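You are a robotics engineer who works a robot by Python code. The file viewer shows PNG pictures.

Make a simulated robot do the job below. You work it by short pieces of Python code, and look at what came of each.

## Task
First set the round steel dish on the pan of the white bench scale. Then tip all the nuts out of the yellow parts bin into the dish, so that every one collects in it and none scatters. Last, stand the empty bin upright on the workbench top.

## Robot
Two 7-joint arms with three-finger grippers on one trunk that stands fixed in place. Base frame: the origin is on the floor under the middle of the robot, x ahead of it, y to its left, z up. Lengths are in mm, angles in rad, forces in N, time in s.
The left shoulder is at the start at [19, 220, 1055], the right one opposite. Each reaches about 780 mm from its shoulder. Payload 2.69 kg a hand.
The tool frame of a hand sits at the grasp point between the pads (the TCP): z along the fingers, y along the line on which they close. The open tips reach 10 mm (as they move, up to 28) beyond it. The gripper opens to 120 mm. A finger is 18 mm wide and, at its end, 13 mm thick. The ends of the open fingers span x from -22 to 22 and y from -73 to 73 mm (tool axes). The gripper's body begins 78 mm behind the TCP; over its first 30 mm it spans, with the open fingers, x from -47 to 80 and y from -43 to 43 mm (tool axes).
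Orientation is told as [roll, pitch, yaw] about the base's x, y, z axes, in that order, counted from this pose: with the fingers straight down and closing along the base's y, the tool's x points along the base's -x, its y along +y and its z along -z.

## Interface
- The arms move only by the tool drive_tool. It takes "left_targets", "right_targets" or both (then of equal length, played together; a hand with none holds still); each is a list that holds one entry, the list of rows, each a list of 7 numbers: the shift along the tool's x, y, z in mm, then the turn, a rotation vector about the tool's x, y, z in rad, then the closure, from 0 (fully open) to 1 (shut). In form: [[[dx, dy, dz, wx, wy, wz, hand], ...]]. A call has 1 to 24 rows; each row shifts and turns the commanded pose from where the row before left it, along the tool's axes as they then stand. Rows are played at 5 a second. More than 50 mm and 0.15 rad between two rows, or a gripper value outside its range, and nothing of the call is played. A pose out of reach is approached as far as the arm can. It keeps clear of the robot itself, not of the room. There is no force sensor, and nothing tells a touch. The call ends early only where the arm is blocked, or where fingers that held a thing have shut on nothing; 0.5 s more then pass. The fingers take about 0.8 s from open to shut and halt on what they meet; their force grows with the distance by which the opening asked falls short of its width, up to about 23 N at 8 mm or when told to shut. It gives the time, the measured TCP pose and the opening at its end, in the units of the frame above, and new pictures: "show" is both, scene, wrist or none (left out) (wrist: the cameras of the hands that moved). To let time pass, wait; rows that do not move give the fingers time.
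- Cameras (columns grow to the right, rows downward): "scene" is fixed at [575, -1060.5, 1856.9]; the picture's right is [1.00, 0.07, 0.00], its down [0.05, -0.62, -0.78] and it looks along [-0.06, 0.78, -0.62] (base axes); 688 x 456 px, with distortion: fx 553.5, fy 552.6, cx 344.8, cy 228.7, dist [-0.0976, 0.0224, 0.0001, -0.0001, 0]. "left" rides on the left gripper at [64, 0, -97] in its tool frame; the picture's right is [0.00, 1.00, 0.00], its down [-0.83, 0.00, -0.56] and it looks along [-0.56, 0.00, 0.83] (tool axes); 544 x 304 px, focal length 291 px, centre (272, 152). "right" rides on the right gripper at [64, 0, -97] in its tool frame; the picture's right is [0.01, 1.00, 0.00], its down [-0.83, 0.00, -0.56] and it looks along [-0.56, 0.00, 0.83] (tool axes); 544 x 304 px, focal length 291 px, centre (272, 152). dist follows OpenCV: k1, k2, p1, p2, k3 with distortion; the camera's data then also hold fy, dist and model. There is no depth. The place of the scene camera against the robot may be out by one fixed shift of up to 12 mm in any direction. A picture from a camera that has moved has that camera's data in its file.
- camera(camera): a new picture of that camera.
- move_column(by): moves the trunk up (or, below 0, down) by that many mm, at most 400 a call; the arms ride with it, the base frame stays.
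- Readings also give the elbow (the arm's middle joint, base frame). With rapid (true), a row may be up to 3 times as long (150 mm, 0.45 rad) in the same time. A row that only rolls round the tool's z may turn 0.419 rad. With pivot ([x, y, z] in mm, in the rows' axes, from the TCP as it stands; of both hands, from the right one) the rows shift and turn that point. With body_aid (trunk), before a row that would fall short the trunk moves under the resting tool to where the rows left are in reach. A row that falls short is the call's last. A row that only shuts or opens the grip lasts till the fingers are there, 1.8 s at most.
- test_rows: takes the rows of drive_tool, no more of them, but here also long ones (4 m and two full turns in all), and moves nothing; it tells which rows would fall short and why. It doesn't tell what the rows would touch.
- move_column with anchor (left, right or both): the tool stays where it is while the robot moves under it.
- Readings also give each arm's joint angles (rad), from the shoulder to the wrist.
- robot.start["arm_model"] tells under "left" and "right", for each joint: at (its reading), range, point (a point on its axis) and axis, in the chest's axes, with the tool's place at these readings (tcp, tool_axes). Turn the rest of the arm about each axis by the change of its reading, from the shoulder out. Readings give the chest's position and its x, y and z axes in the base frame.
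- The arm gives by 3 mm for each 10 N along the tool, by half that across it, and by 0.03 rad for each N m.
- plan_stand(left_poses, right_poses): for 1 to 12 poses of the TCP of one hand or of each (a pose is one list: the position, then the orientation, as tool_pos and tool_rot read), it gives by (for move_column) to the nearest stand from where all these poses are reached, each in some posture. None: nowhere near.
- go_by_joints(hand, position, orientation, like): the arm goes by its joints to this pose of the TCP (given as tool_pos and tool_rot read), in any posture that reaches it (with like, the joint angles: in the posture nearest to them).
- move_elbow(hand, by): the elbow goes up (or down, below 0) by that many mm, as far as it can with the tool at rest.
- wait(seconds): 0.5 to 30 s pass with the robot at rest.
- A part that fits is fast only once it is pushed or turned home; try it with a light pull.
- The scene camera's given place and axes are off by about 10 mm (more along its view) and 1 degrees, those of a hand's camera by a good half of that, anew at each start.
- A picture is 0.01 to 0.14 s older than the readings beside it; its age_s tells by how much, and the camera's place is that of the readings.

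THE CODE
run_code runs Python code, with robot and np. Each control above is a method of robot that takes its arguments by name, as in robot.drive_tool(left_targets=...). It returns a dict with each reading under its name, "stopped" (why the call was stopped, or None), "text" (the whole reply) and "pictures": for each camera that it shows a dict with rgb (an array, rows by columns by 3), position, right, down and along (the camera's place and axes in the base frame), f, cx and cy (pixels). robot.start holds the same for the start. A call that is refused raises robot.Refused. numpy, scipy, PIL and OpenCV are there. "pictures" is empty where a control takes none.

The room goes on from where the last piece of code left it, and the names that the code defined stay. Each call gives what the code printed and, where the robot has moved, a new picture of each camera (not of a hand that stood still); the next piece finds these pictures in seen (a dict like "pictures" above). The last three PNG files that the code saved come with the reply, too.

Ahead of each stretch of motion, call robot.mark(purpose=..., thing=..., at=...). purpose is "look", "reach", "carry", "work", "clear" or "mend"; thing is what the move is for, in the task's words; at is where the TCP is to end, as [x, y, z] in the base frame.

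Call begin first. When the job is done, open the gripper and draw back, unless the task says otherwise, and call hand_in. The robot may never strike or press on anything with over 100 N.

Request:
begin()

```text
The code runs in /workdir/runs/start0.
clock: 0.0
left_tool_pos: [291.7, 182.1, 1203.6]
left_tool_rot: [-0.001, 0.001, -0.001]
left_grip_width: 120.2
left_joint angles: [2.96, 0.569, 1.218, 1.435, -0.651, -2.011, 0.901]
left_elbow: [131.9, 355.5, 1289.2]
right_tool_pos: [257.7, -112.1, 1202.1]
right_tool_rot: [-0.001, 0.001, -0.003]
right_grip_width: 120.0
right_joint angles: [2.936, 0.454, 1.368, 1.482, -0.564, -1.955, 1.127]
right_elbow: [142.3, -319.3, 1300.1]
trunk travel left (down, up): [-417.0, 21.0]
chest position: [-0.3, -0.9, 1058.4]
chest axes: [[0.9731, -0.0004, -0.2305], [0.0004, 1.0, 0.0], [0.2305, -0.0001, 0.9731]]
at 0 s; pictures: scene, right, left
```

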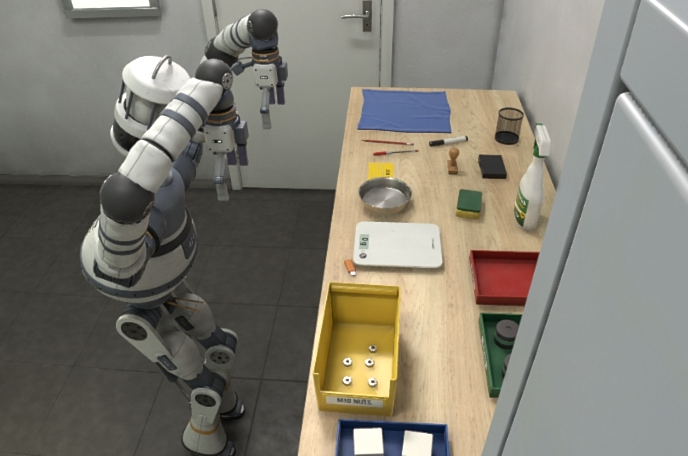

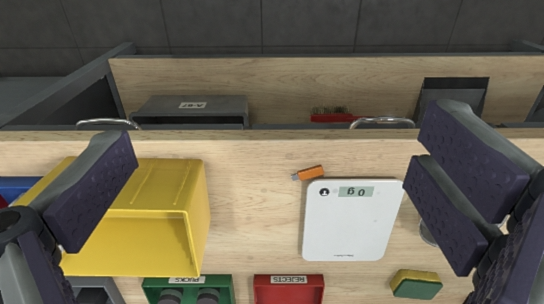

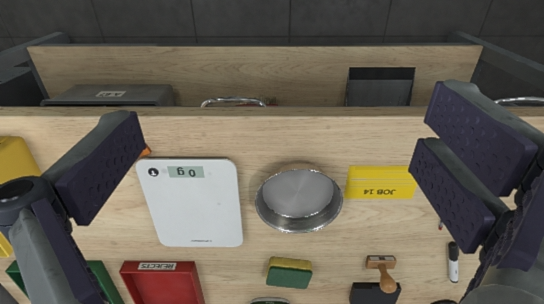

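```python
import numpy as np, cv2, json
from PIL import Image
S=robot.start
print(S.keys())
for k,p in S['pictures'].items():
    print(k,{a:(np.round(b,4).tolist() if not isinstance(b,str) else b) for a,b in p.items() if a!='rgb'})
print(S['arm_model'])
for k,p in S['pictures'].items():
    Image.fromarray(p['rgb']).resize((p['rgb'].shape[1]*3,p['rgb'].shape[0]*3),Image.LANCZOS).save(f'{k}0.png')
```

```text
dict_keys(['stopped', 'text', 'clock', 'left_tool_pos', 'left_tool_rot', 'left_grip_width', 'left_joint angles', 'left_elbow', 'right_tool_pos', 'right_tool_rot', 'right_grip_width', 'right_joint angles', 'right_elbow', 'trunk travel left (down, up)', 'chest position', 'chest axes', 'pictures', 'arm_model'])
scene {'position': [575.0, -1060.5, 1856.9], 'right': [0.9973, 0.0734, 0.0], 'down': [0.0457, -0.6215, -0.7821], 'along': [-0.0574, 0.78, -0.6232], 'f': 553.5, 'cx': 344.8, 'cy': 228.7, 'fy': 552.6, 'dist': [-0.0976, 0.0224, 0.0001, -0.0001, 0.0], 'model': 'radial', 'age_s': 0.096}
right {'position': [193.8, -112.7, 1300.2], 'right': [-0.0019, 1.0, -0.0004], 'down': [0.831, 0.0018, 0.5563], 'along': [0.5563, 0.0008, -0.831], 'f': 291.4, 'cx': 272.0, 'cy': 152.0, 'age_s': 0.091}
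left {'position': [226.9, 182.1, 1299.6], 'right': [0.0046, 1.0, -0.0011], 'down': [0.83, -0.0032, 0.5577], 'along': [0.5577, -0.0035, -0.83], 'f': 291.4, 'cx': 272.0, 'cy': 152.0, 'age_s': 0.091}
{'left': {'at': [2.96008, 0.56898, 1.21737, 1.43379, -0.65118, -2.00992, 0.90111], 'range': [[-1.15192, 2.96706], [-0.40143, 2.56563], [-2.56563, 2.56563], [0.03491, 2.51327], [-2.86234, 2.86234], [-2.00713, 2.00713], [-3.00197, 3.00197]], 'point': [[20.0, 154.2, 0.0], [20.0, 220.2, 0.0], [33.3, 267.3, 72.4], [76.5, 354.7, 253.6], [117.7, 311.9, 321.9], [199.7, 182.2, 421.3], [212.4, 182.2, 367.8]], 'axis': [[0.0, -1.0, 0.0], [-0.9836, 0.0, 0.1806], [-0.1521, -0.5388, -0.8286], [0.8891, 0.2915, -0.3528], [-0.4484, 0.7094, -0.5438], [-0.7628, -0.6208, -0.181], [-0.2311, 0.0004, 0.9729]], 'slides': [False, False, False, False, False, False, False], 'tcp': [250.6, 182.2, 206.9], 'tool_axes': [[-0.9729, -0.0002, -0.2311], [-0.0001, 1.0, -0.0004], [0.2311, -0.0004, -0.9729]]}, 'right': {'at': [2.93617, 0.45448, 1.36764, 1.48144, -0.56444, -1.95529, 1.12801], 'range': [[-1.15192, 2.96706], [-0.40143, 2.56563], [-2.56563, 2.56563], [0.03491, 2.51327], [-2.86234, 2.86234], [-2.00713, 2.00713], [-3.00197, 3.00197]], 'point': [[20.0, -154.2, 0.0], [20.0, -220.2, 0.0], [36.0, -258.6, 76.8], [81.5, -323.2, 266.9], [111.8, -265.7, 330.0], [166.7, -112.7, 413.5], [179.4, -112.7, 360.0]], 'axis': [[0.0, -1.0, 0.0], [0.979, 0.0, -0.2041], [0.1834, -0.4391, 0.8796], [-0.9407, 0.1813, 0.2866], [0.3005, 0.8373, 0.4568], [0.8789, -0.4291, 0.2084], [0.2307, 0.0, -0.973]], 'slides': [False, False, False, False, False, False, False], 'tcp': [217.5, -112.7, 199.1], 'tool_axes': [[-0.973, 0.0008, -0.2307], [0.0007, 1.0, 0.0002], [0.2307, 0.0, -0.973]]}}
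at 0 s; pictures: right0.png, left0.png
```

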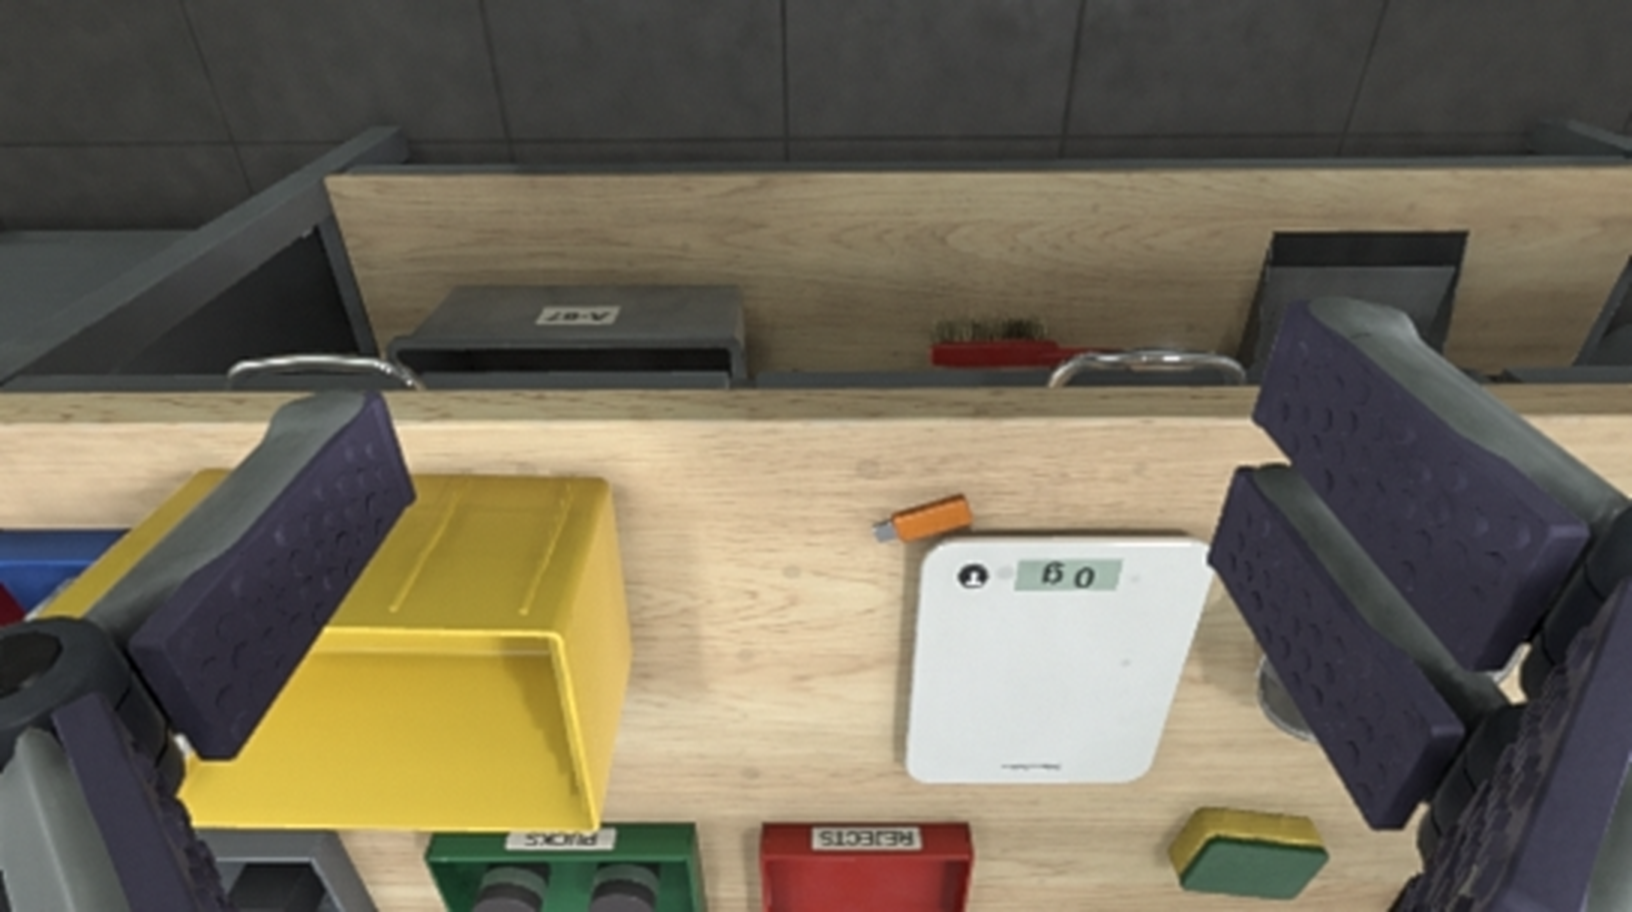

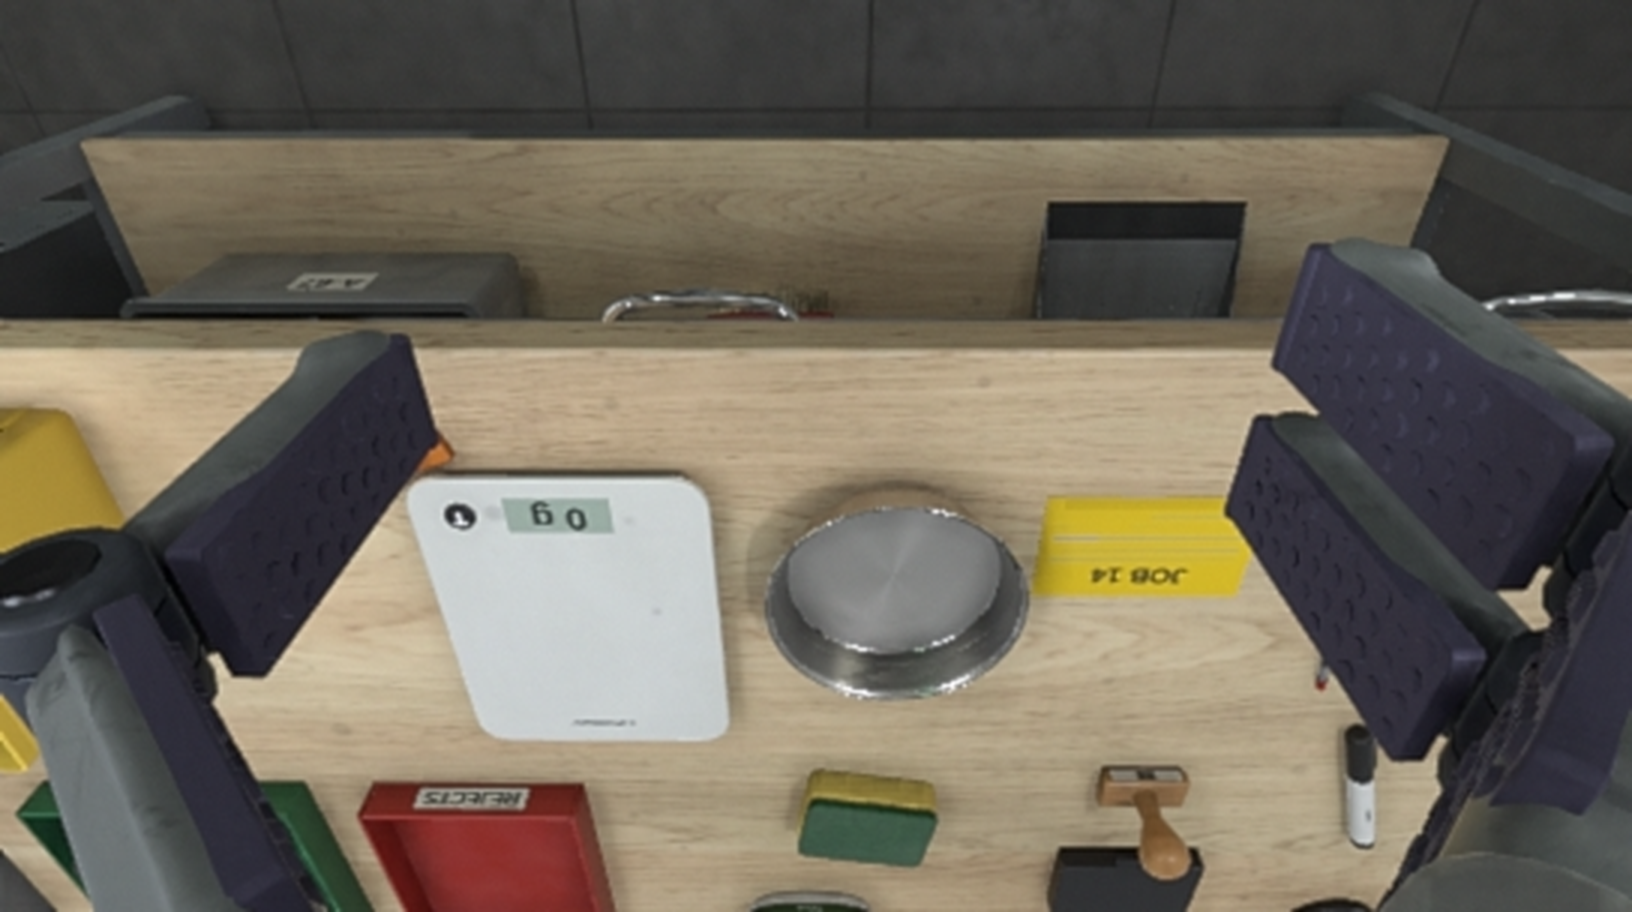

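```python
def crop(p,box,s,name,grid=True):
    from PIL import ImageDraw
    im=Image.fromarray(p['rgb'] if isinstance(p,dict) else p).crop(box)
    im=im.resize((im.width*s,im.height*s),Image.BICUBIC)
    d=ImageDraw.Draw(im)
    if grid:
        st=10 if s>=5 else 20
        for x in range((box[0]//st+1)*st,box[2],st):
            X=(x-box[0]+.5)*s; d.line([X,0,X,8],fill=(255,0,0)); d.text((X-8,9),str(x),fill=(255,0,0))
        for y in range((box[1]//st+1)*st,box[3],st):
            Y=(y-box[1]+.5)*s; d.line([0,Y,8,Y],fill=(255,0,0)); d.text((10,Y-5),str(y),fill=(255,0,0))
    im.save(name)
P0=S['pictures']
crop(P0['scene'],(290,270,440,440),7,'a.png')
crop(P0['scene'],(320,150,500,290),7,'b.png')
```

```text
at 0 s; pictures: a.png, b.png
```

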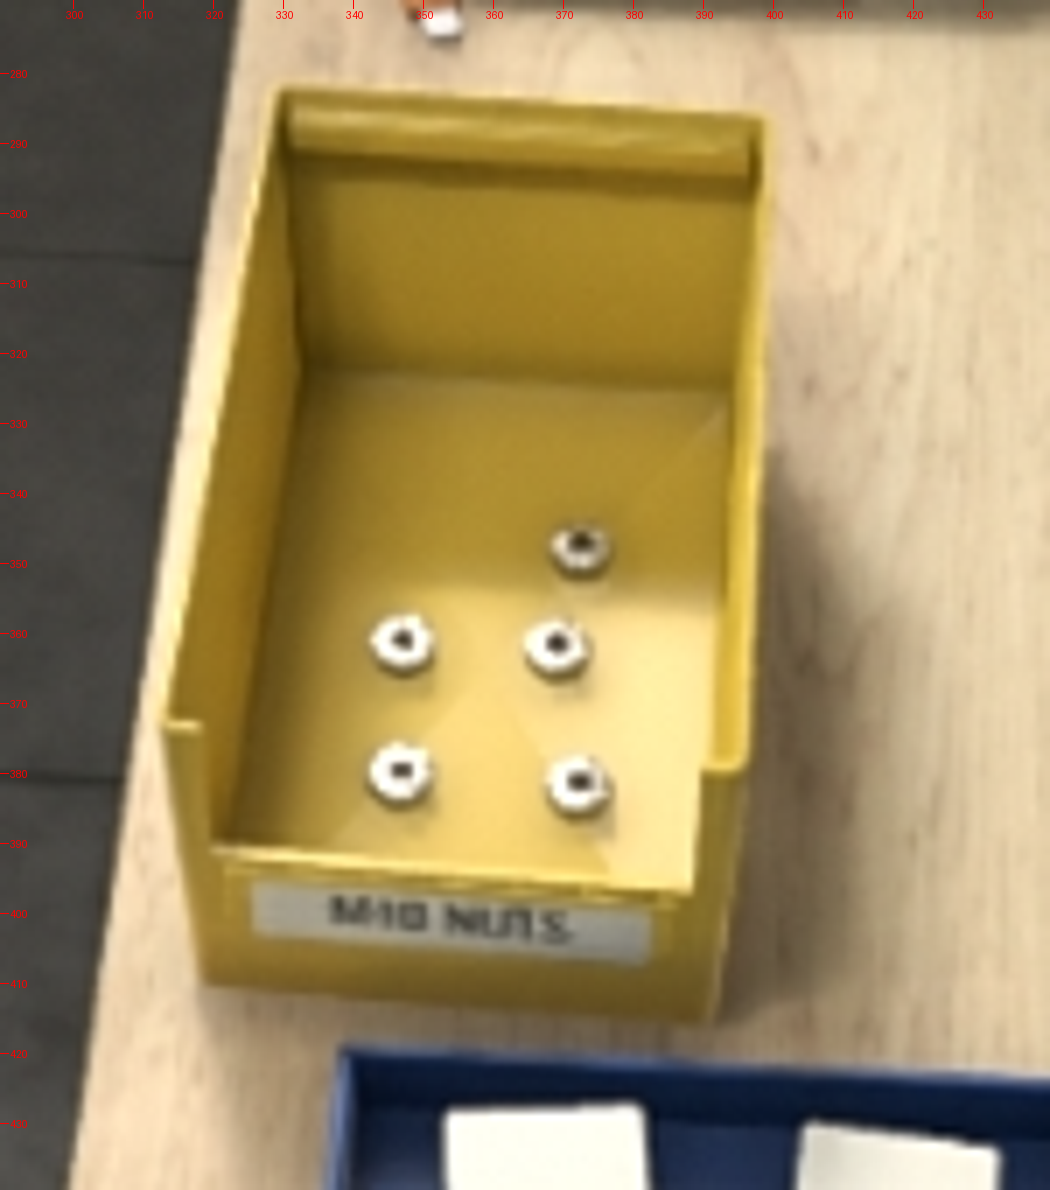

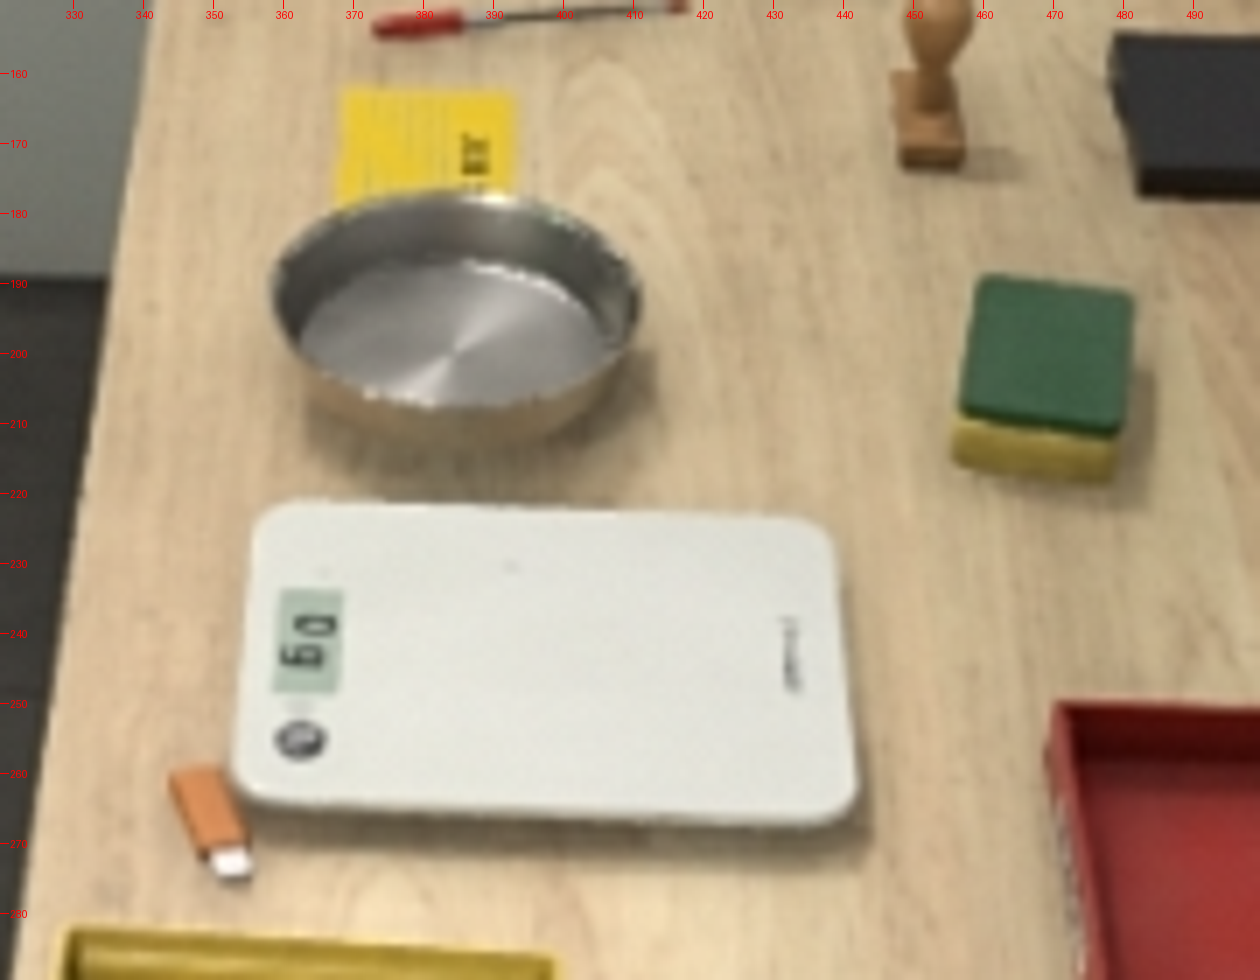

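```python
crop(P0['left'],(125,145,365,300),6,'a.png')
crop(P0['right'],(280,150,460,304),6,'b.png')
crop(P0['right'],(0,140,240,304),6,'c.png')
```

```text
at 0 s; pictures: a.png, b.png, c.png
```

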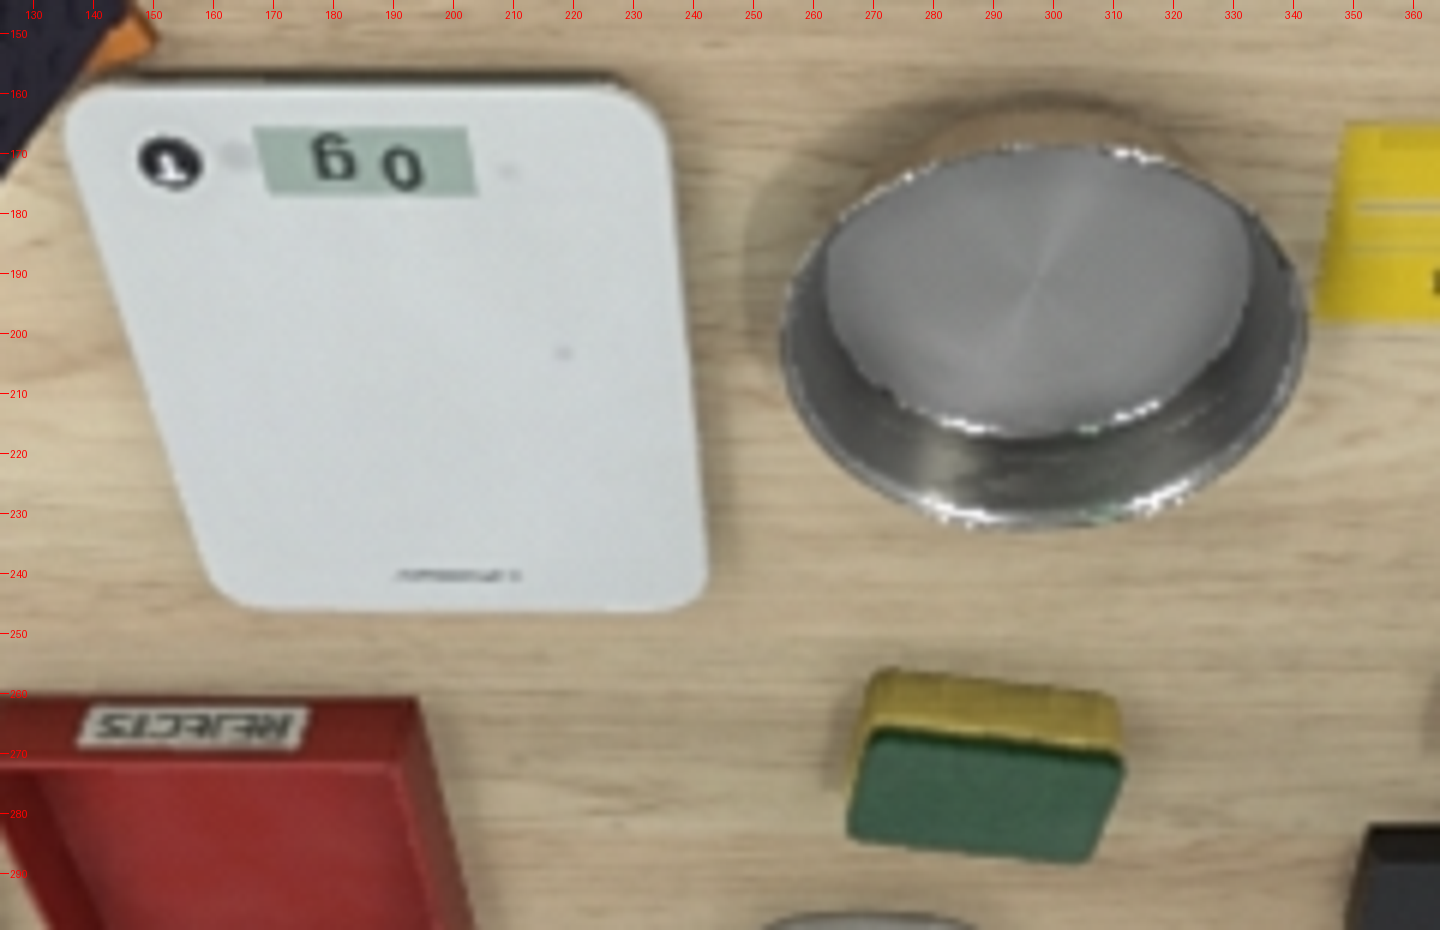

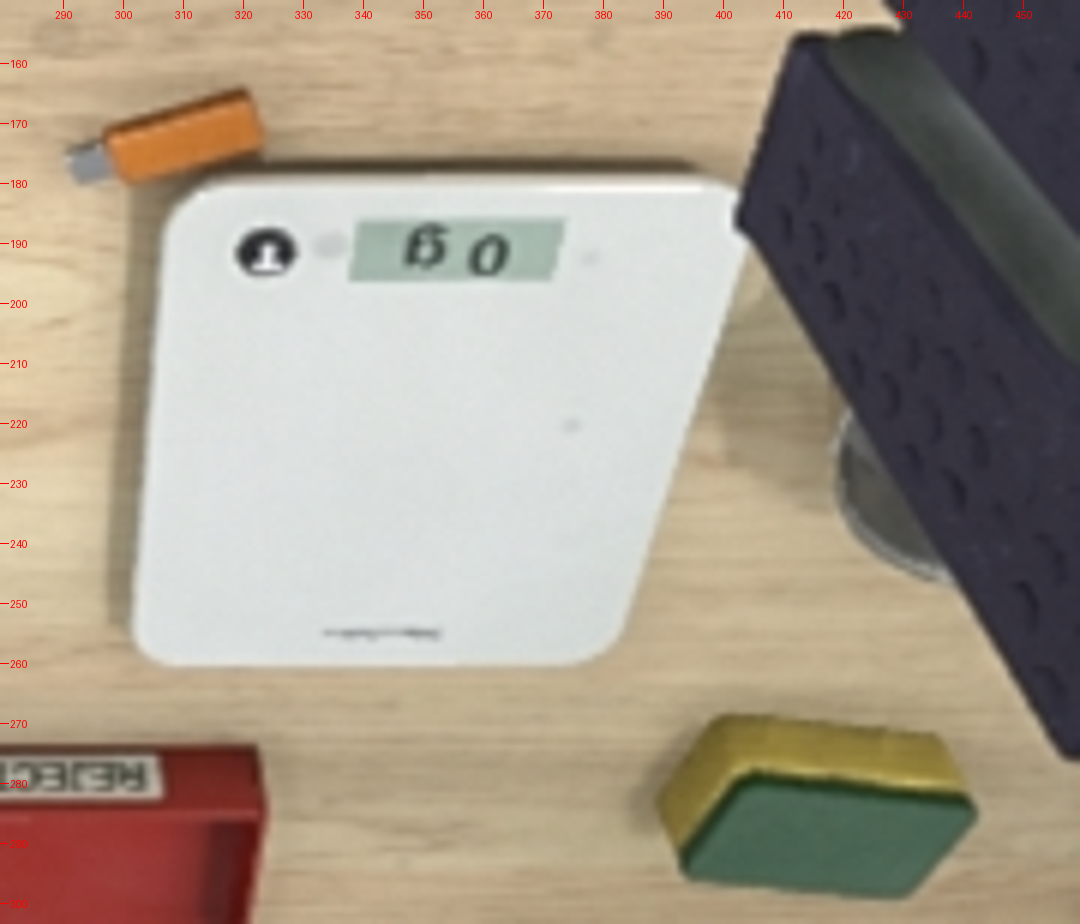

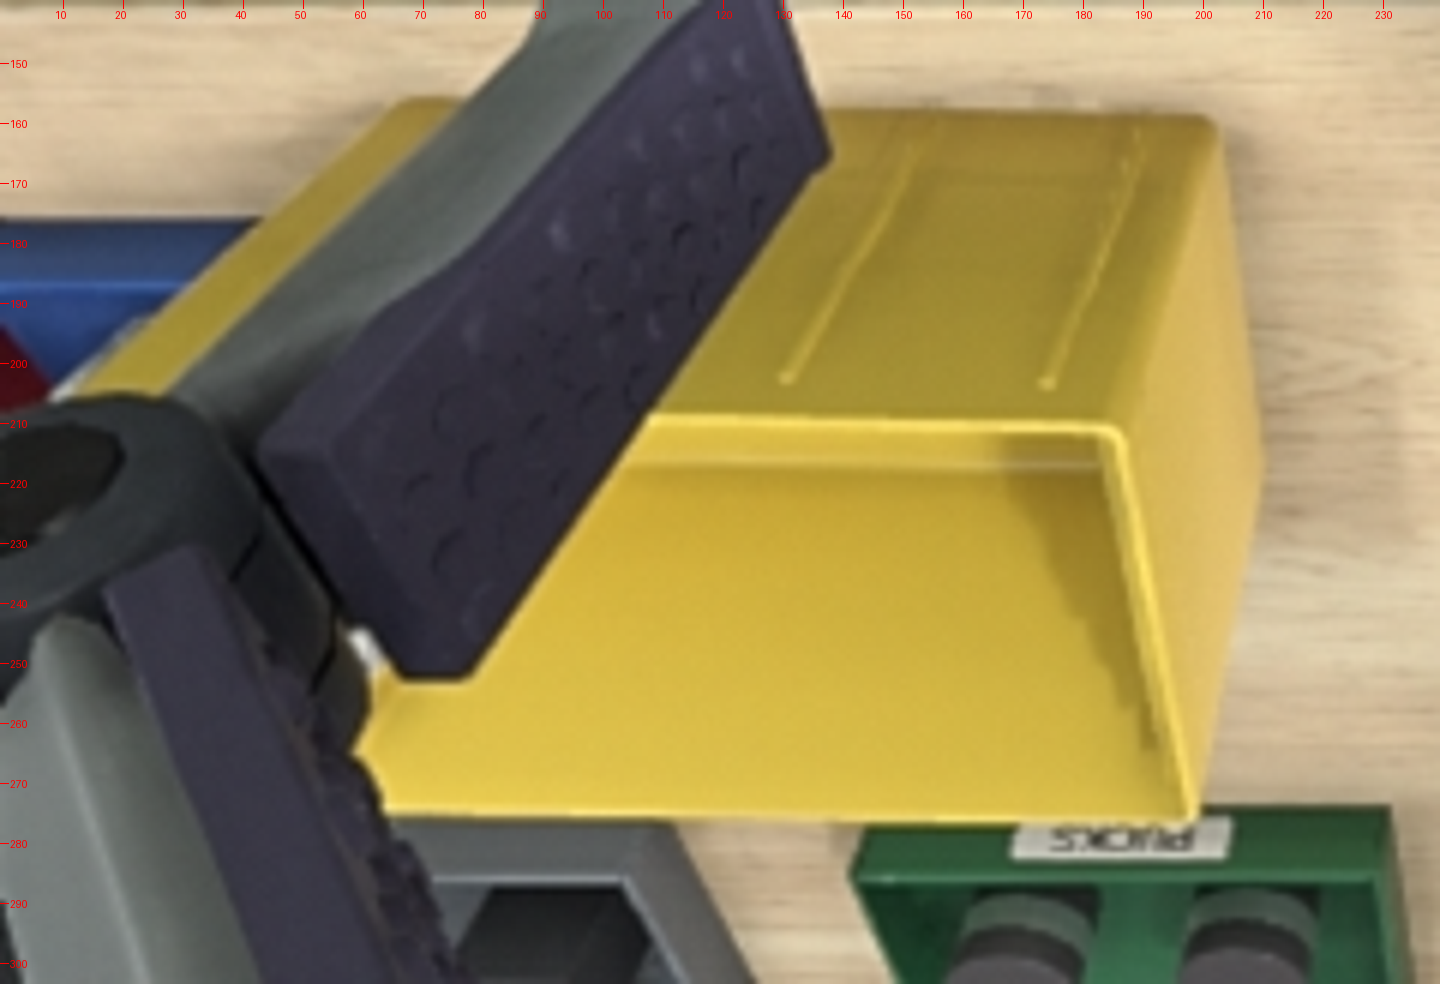

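```python
from scipy.spatial.transform import Rotation as Rot, Slerp
from scipy.optimize import least_squares
def cam(p,corr=None):
    R=np.array([p['right'],p['down'],p['along']],float).T
    u,_,vt=np.linalg.svd(R); R=u@vt
    t=np.array(p['position'],float)
    if corr is not None:
        t=t+R@corr[:3]; R=R@Rot.from_rotvec(corr[3:]).as_matrix()
    K=np.array([[p['f'],0,p['cx']-.5],[0,p.get('fy',p['f']),p['cy']-.5],[0,0,1.]])
    return dict(R=R,t=t,K=K,d=np.array(p.get('dist',[0]*5),float))
def proj(c,X):
    X=np.atleast_2d(np.array(X,float)); Y=(X-c['t'])@c['R']
    x=Y[:,0]/Y[:,2];y=Y[:,1]/Y[:,2];r=x*x+y*y;k=c['d']
    s=1+k[0]*r+k[1]*r*r
    xd=x*s+2*k[2]*x*y+k[3]*(r+2*x*x); yd=y*s+k[2]*(r+2*y*y)+2*k[3]*x*y
    return np.c_[xd*c['K'][0,0]+c['K'][0,2],yd*c['K'][1,1]+c['K'][1,2]]
def ray(c,uv):
    n=cv2.undistortPoints(np.array([[uv]],float),c['K'],c['d'])[0,0]
    d=c['R']@np.r_[n,1]; return d/np.linalg.norm(d)
def onz(c,uv,z):
    d=ray(c,uv); return c['t']+d*(z-c['t'][2])/d[2]
def tri(obs):
    A=0;b=0
    for c,uv in obs:
        d=ray(c,uv);M=np.eye(3)-np.outer(d,d);A=A+M;b=b+M@c['t']
    return np.linalg.solve(A,b)
pts={
'd1':dict(left=(166.5,165.5),right=(339,185.8),scene=(358.1,248.3)),
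'd2':dict(left=(202.3,165.6),right=(373.8,185.8),scene=(359.2,233.7)),
'd3':dict(left=(204.2,177),right=(371.2,196.3),scene=(368.5,233.9)),
'd4':dict(left=(169.5,177),right=(337.3,196.3),scene=(367.8,248.5)),
'btn':dict(left=(152.7,171.6),right=(323.8,191.3),scene=(362.4,255.3)),
'spot':dict(left=(218.4,203.2),right=(374.7,220.3),scene=(392.6,230.4)),
'logo':dict(left=(201,240.3),right=(343.2,255),scene=(432.3,243.1)),
'red':dict(left=(191,271.5),right=(323.7,285),scene=(470,249.8)),
'dishc':dict(left=(297.3,191.5),scene=(384.4,199.6)),
'binRL':dict(right=(186.5,210.3),scene=(329.2,282)),
'binRR':dict(right=(199,276.5),scene=(399.3,286)),
'binFLb':dict(right=(66,155.5),scene=(318,410)),
'card':dict(left=(411.5,198),scene=(393,162.7)),
'usb':dict(right=(320.5,165.5),scene=(343.7,259.5)),
}
C={k:cam(P0[k]) for k in P0}
for n,o in pts.items():
    X=tri([(C[k],o[k]) for k in o]); 
    print(n,X.round(1), (tri([(C[k],o[k]) for k in ('left','right')]).round(1) if 'left' in o and 'right' in o else ''),[ (proj(C[k],X)[0]-o[k]).round(1).tolist() for k in o])
names=list(pts); ks=['scene','left','right']
def res(v):
    cs={k:cam(P0[k],v[6*i:6*i+6]) for i,k in enumerate(ks)}
    X=v[18:].reshape(-1,3); r=[]
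    for x,n in zip(X,names):
        for k,uv in pts[n].items(): r+=list((proj(cs[k],x)[0]-uv)/0.5)
    r+=list(v[:6]/[10,10,14,.012,.012,.012])+list(v[6:12]/[3,3,4,.007,.007,.007])+list(v[12:18]/[3,3,4,.007,.007,.007])
    r+=list((X[:7,2]-X[:7,2].mean())/0.3)
    return np.array(r)
v0=np.r_[np.zeros(18),np.concatenate([tri([(C[k],o[k]) for k in o]) for o in pts.values()])]
sol=least_squares(res,v0,x_scale='jac'); v=sol.x
corr={k:v[6*i:6*i+6] for i,k in enumerate(ks)}
print(sol.cost,corr)
for n,x in zip(names,v[18:].reshape(-1,3)): print(n,x.round(1))
C={k:cam(P0[k],corr[k]) for k in P0}
```

```text
d1 [520.7   9.8 922. ] [519.6   4.8 912.3] [[1.0, 6.6], [4.2, 1.8], [-4.3, 4.6]]
d2 [520.9  69.  921.9] [519.3  64.8 912.8] [[1.3, 6.5], [4.1, 1.9], [-4.0, 4.6]]
d3 [545.4  69.2 921.8] [543.3  64.7 913.1] [[1.5, 6.5], [3.9, 2.0], [-4.0, 4.8]]
d4 [545.4  10.  921.8] [544.    5.  912.3] [[1.2, 6.6], [4.0, 2.0], [-4.4, 4.9]]
btn [533.1 -15.5 921.9] [531.2 -20.5 913.6] [[1.1, 6.4], [3.7, 1.7], [-4.3, 4.4]]
spot [608.5  87.6 920.3] [603.8  82.7 913.6] [[2.1, 6.5], [3.2, 2.4], [-4.3, 5.5]]
logo [712.1  41.9 919.8] [704.9  37.  914.9] [[2.1, 6.3], [2.4, 2.2], [-4.3, 5.9]]
red [805.4   9.2 928.9] [796.1   4.3 924.6] [[2.1, 6.5], [2.1, 2.1], [-4.4, 6.5]]
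dishc [584.6 232.8 920.1]  [[4.1, 8.2], [-3.8, 4.1]]
binRL [ 475.4 -219.5 1029.6]  [[3.1, 4.8], [-2.6, 2.4]]
binRR [ 624.7 -223.2 1029.2]  [[2.8, 4.8], [-2.4, 3.3]]
binFLb [ 473.  -449.6  904.7]  [[2.3, 2.9], [-2.6, 1.3]]
card [610.9 448.2 909.7]  [[5.6, 8.0], [-2.8, 4.5]]
usb [489.9 -24.4 916.2]  [[3.9, 5.6], [-2.9, 3.4]]
5.337178117162793 {'scene': array([ 2.59508471,  4.88609179,  6.04142994, -0.01232604, -0.00814628,
        0.00786189]), 'left': array([ 2.90814963e-01,  2.36770074e+00, -4.03151546e-01, -6.08162215e-03,
        8.02364759e-04, -5.42743746e-03]), 'right': array([-2.39836544e-01, -2.27820734e+00, -5.89679213e-01,  5.60202686e-04,
        6.39598847e-04,  4.87559023e-03])}
d1 [522.7   5.2 911.9]
d2 [522.6  65.2 911.9]
d3 [547.1  65.3 911.9]
d4 [547.4   5.4 911.9]
btn [535.3 -20.5 911.9]
spot [609.3  83.6 911.9]
logo [713.1  37.6 911.9]
red [805.8   4.7 921.9]
dishc [585.5 227.9 905.9]
binRL [ 473.9 -226.7 1018.1]
binRR [ 622.1 -230.5 1019. ]
binFLb [ 469.9 -459.1  893.4]
card [610.1 445.  895.4]
usb [487.3 -28.7 901.1]
at 0 s; pictures: none, as the robot has not moved
```

```python
rimL=[(254.6,202),(258,188),(264.5,180),(275.5,173.3),(287,169.3),(300,168.2),(313,169.8),(325,174.6),(334,181.5),(340,190),(342.6,200),(340,212),(332,221),(321,228),(310,231.8),(297,233),(284,231.7),(272,227),(262,219.5),(256,210)]
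rimS=[(358.2,192),(360.5,186),(367,180.7),(376,177.6),(386,176.6),(396,178),(404,182),(409.5,187),(411.3,193),(408.5,199.5),(401,204.3),(392,207),(381,207.6),(371,206),(363,201.5)]
def fitcircle(obs,x0):
    def r(v):
        return np.concatenate([[np.linalg.norm(onz(c,uv,v[2])[:2]-v[:2])-v[3] for uv in U] for c,U in obs])
    s=least_squares(r,x0); return s.x,np.abs(s.fun).mean()
print(fitcircle([(C['left'],rimL),(C['scene'],rimS)],[585,228,935,72]))
botL=[(262,192),(266,204),(275,212),(285,216),(297,217.3),(310,214.5),(322,208),(331,197),(333,189)]
print([np.linalg.norm(onz(C['left'],u,900)[:2]-onz(C['left'],(297.3,191.5),900)[:2]).round(1) for u in botL],onz(C['left'],(297.3,191.5),900),onz(C['scene'],(384.4,199.6),900))
print('near bottom',onz(C['left'],(299,159.7),896))
print('scale edges',[onz(C['left'],u,912).round() for u in [(185,158.5),(200,246.3),(147,203),(239,203)]])
print('bench edge',[onz(C['left'],u,896).round() for u in [(160,116),(400,116)]],[onz(C['right'],u,896).round() for u in [(20,141),(400,139)]],[onz(C['scene'],u,896).round() for u in [(323.5,270),(299.5,438),(341,150)]])
print('bin top front',[onz(C['scene'],u,1018).round() for u in [(312.7,373),(318,373.3),(389.8,379),(396,379.5)]])
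print('bin bottom',[onz(C['scene'],u,895).round() for u in [(318,410),(391.5,415.8),(332.5,322),(393.5,325)]],[onz(C['right'],u,895).round() for u in [(202.5,158.7),(210,216)]])
def ony(c,uv,y):
    d=ray(c,uv); return c['t']+d*(y-c['t'][1])/d[1]
print('lip',ony(C['scene'],(319.8,390.7),-459),ony(C['scene'],(388,396.6),-463))
print('rear ledge',[ony(C['scene'],u,-232).round() for u in [(365,284),(365,286),(365,293),(365,296)]])
print('nuts',[onz(C['scene'],u,905).round() for u in [(372.2,347.5),(346.7,361),(368.7,361.5),(346.5,379.6),(372,381.3)]])
print('blue',[onz(C['scene'],u,922).round() for u in [(338,419),(448,424)]])
print('green',[onz(C['scene'],u,922).round() for u in [(480,313),(490,390)]])
print('bottle',[onz(C['scene'],u,895).round() for u in [(527,225)]], 'far corner',onz(C['scene'],(517,91),895))
```

```text
(array([585.95453557, 227.1464102 , 935.25538407,  76.01437941]), np.float64(1.1787086097084003))
[np.float64(64.9), np.float64(66.0), np.float64(66.9), np.float64(67.5), np.float64(67.8), np.float64(66.0), np.float64(64.9), np.float64(64.8), np.float64(65.1)] [590.56072891 228.49796034 900.        ] [585.93098917 236.79255459 900.        ]
near bottom [521.41297194 228.22273529 896.        ]
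scale edges [array([508.,  39., 912.]), array([732.,  33., 912.]), array([609., -48., 912.]), array([608., 121., 912.])]
bench edge [array([438.,   8., 896.]), array([437., 380., 896.])] [array([ 439., -520.,  896.]), array([438.,  96., 896.])] [array([440., -64., 896.]), array([ 442., -523.,  896.]), array([438., 511., 896.])]
bin top front [array([ 466., -462., 1018.]), array([ 476., -462., 1018.]), array([ 605., -465., 1018.]), array([ 616., -466., 1018.])]
bin bottom [array([ 470., -460.,  895.]), array([ 614., -463.,  895.]), array([ 478., -231.,  895.]), array([ 616., -232.,  895.])] [array([ 476., -229.,  895.]), array([ 613., -233.,  895.])]
lip [ 476.26070689 -459.          959.77132293] [ 604.40370694 -463.          958.97514481]
rear ledge [array([ 550., -232., 1022.]), array([ 550., -232., 1016.]), array([ 550., -232.,  995.]), array([ 550., -232.,  985.])]
nuts [array([ 570., -306.,  905.]), array([ 518., -345.,  905.]), array([ 564., -344.,  905.]), array([ 521., -392.,  905.]), array([ 573., -393.,  905.])]
blue [array([ 513., -494.,  922.]), array([ 718., -492.,  922.])]
green [array([ 808., -209.,  922.]), array([ 806., -412.,  922.])]
bottle [array([981., 150., 895.])] far corner [1099.62409857 1007.23929968  895.        ]
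at 0 s; pictures: none, as the robot has not moved
```

```python
R0=np.diag([-1.,1,-1])
def Rof(rpy): return Rot.from_euler('xyz',rpy).as_matrix()@R0
def rpyof(R): return Rot.from_matrix(R@R0).as_euler('xyz')
def Rx(a): return Rot.from_euler('x',a,degrees=True).as_matrix()
def Ry(a): return Rot.from_euler('y',a,degrees=True).as_matrix()
def Rz(a): return Rot.from_euler('z',a,degrees=True).as_matrix()
cmd={h:[np.array(S[h+'_tool_pos'],float),Rof(S[h+'_tool_rot']),0.] for h in('left','right')}
last=S
def rows_of(h,poses,start=None):
    p,R,g=start or cmd[h]; rows=[]
    for q,Q,gg in poses:
        d=R.T@(np.array(q)-p); w=Rot.from_matrix(R.T@Q).as_rotvec()
        rows.append([float(x) for x in (*d,*w,gg)]); p,R=np.array(q,float),Q
    return rows
def ease(n,a=.25):
    t=np.linspace(0,1,2001); v=np.minimum(1,np.minimum(t,1-t)/a+.02); s=np.cumsum(v); s=(s-s[0])/(s[-1]-s[0])
    return np.interp(np.arange(1,n+1)/n,t,s)
def bez(P,s):
    P=[np.array(p,float) for p in P]
    while len(P)>1: P=[a+(b-a)*s for a,b in zip(P,P[1:])]
    return P[0]
def path(h,q,Q,g,n,via=(),start=None,a=.25):
    p,R,g0=start or cmd[h]; w=Rot.from_matrix(R.T@Q).as_rotvec()
    return [(bez([p,*via,q],s),R@Rot.from_rotvec(w*s).as_matrix(),g0+(g-g0)*s) for s in ease(n,a)]
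def test(h,poses):
    rows=rows_of(h,poses); A=np.array(rows)
    print('max step',np.linalg.norm(A[:,:3],axis=1).max().round(1),np.linalg.norm(A[:,3:6],axis=1).max().round(3))
    print(robot.test_rows(**{h+'_targets':[rows]})['text'])
def go(h,poses,**kw):
    global last
    r=robot.drive_tool(**{h+'_targets':[rows_of(h,poses)]},**kw); last=r
    cmd[h]=[np.array(poses[-1][0],float),poses[-1][1],poses[-1][2]]
    print('stopped',r['stopped'],'t',r['clock'],'pos',r[h+'_tool_pos'],'cmd',cmd[h][0].round(1),'roterr',Rot.from_matrix(Rof(r[h+'_tool_rot'])@cmd[h][1].T).as_rotvec().round(3),'w',r[h+'_grip_width'],'q',r[h+'_joint angles'],'elbow',r[h+'_elbow'],'chest',r['chest position'])
    return r
RD=Ry(-14)@Rz(-90)@R0
print(RD.round(2))
gD=np.array([511.5,227,937]); preD=gD-RD[:,2]*85
pa=path('left',preD,RD,.68,15,via=[preD-RD[:,2]*90])
test('left',pa)
test('left',pa+[(gD,RD,.68),(gD+[0,0,60],RD,.68),(gD+[42,-191,60],RD,.68),(gD+[42,-191,17],RD,.68)])
```

```text
[[-0.    0.97  0.24]
 [ 1.    0.    0.  ]
 [-0.    0.24 -0.97]]
max step 30.5 0.139
every row is in reach
max step 195.6 0.139
every row is in reach
at 0 s; pictures: scene
```

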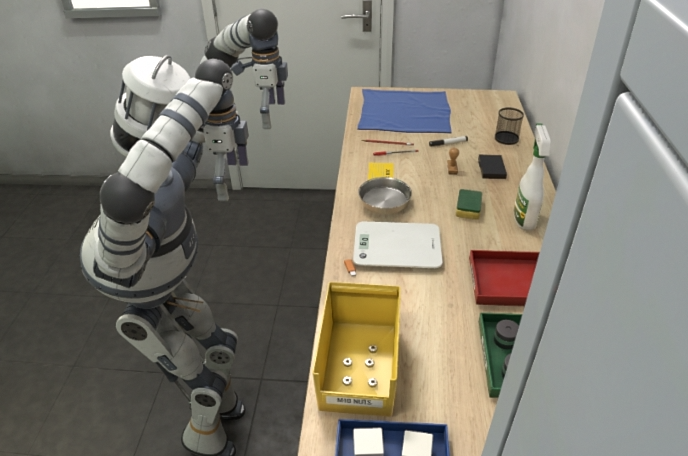

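```python
robot.mark(purpose='reach',thing='round steel dish',at=gD.tolist())
r=go('left',pa)
```

```text
stopped None t 3.5 pos [489.7, 228.3, 1018.5] cmd [ 490.9  227.  1019.5] roterr [ 0.002 -0.001  0.006] w 39.1 q [2.407, 0.693, 1.255, 1.471, -1.292, -1.522, -0.838] elbow [224.7, 386.4, 1185.1] chest [-0.5, -1.0, 1058.6]
at 3 s; pictures: scene, left
```

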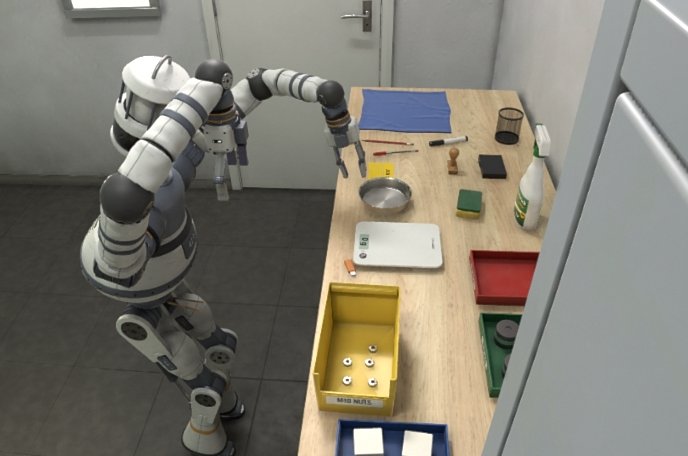

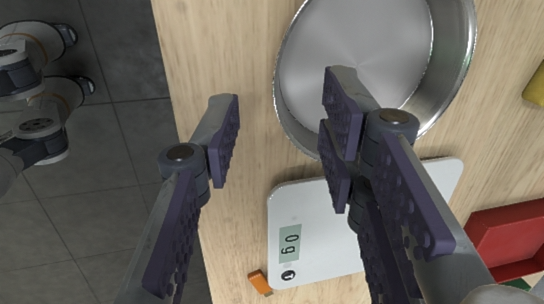

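```python
P1=dict(seen)
def overlay(p,c,curves,box,s,name):
    crop(p,box,s,name)
    from PIL import ImageDraw
    im=Image.open(name); d=ImageDraw.Draw(im)
    for X in curves:
        U=(proj(c,X)-box[:2]+.5)*s
        for u in U: d.ellipse([u[0]-1.5,u[1]-1.5,u[0]+1.5,u[1]+1.5],fill=(255,0,255))
    im.save(name)
def circ(x,y,z,r,n=72):
    a=np.linspace(0,2*np.pi,n,endpoint=False); return np.c_[x+r*np.cos(a),y+r*np.sin(a),z+0*a]
cL=cam(P1['left'],corr['left'])
X0=v[18:].reshape(-1,3)
overlay(P1['left'],cL,[circ(586,227,935.3,76),circ(586,227,900,65),X0],(250,0,500,180),6,'a.png')
overlay(P1['left'],cL,[X0],(230,170,400,304),7,'b.png')
```

```text
at 3 s; pictures: a.png, b.png
```

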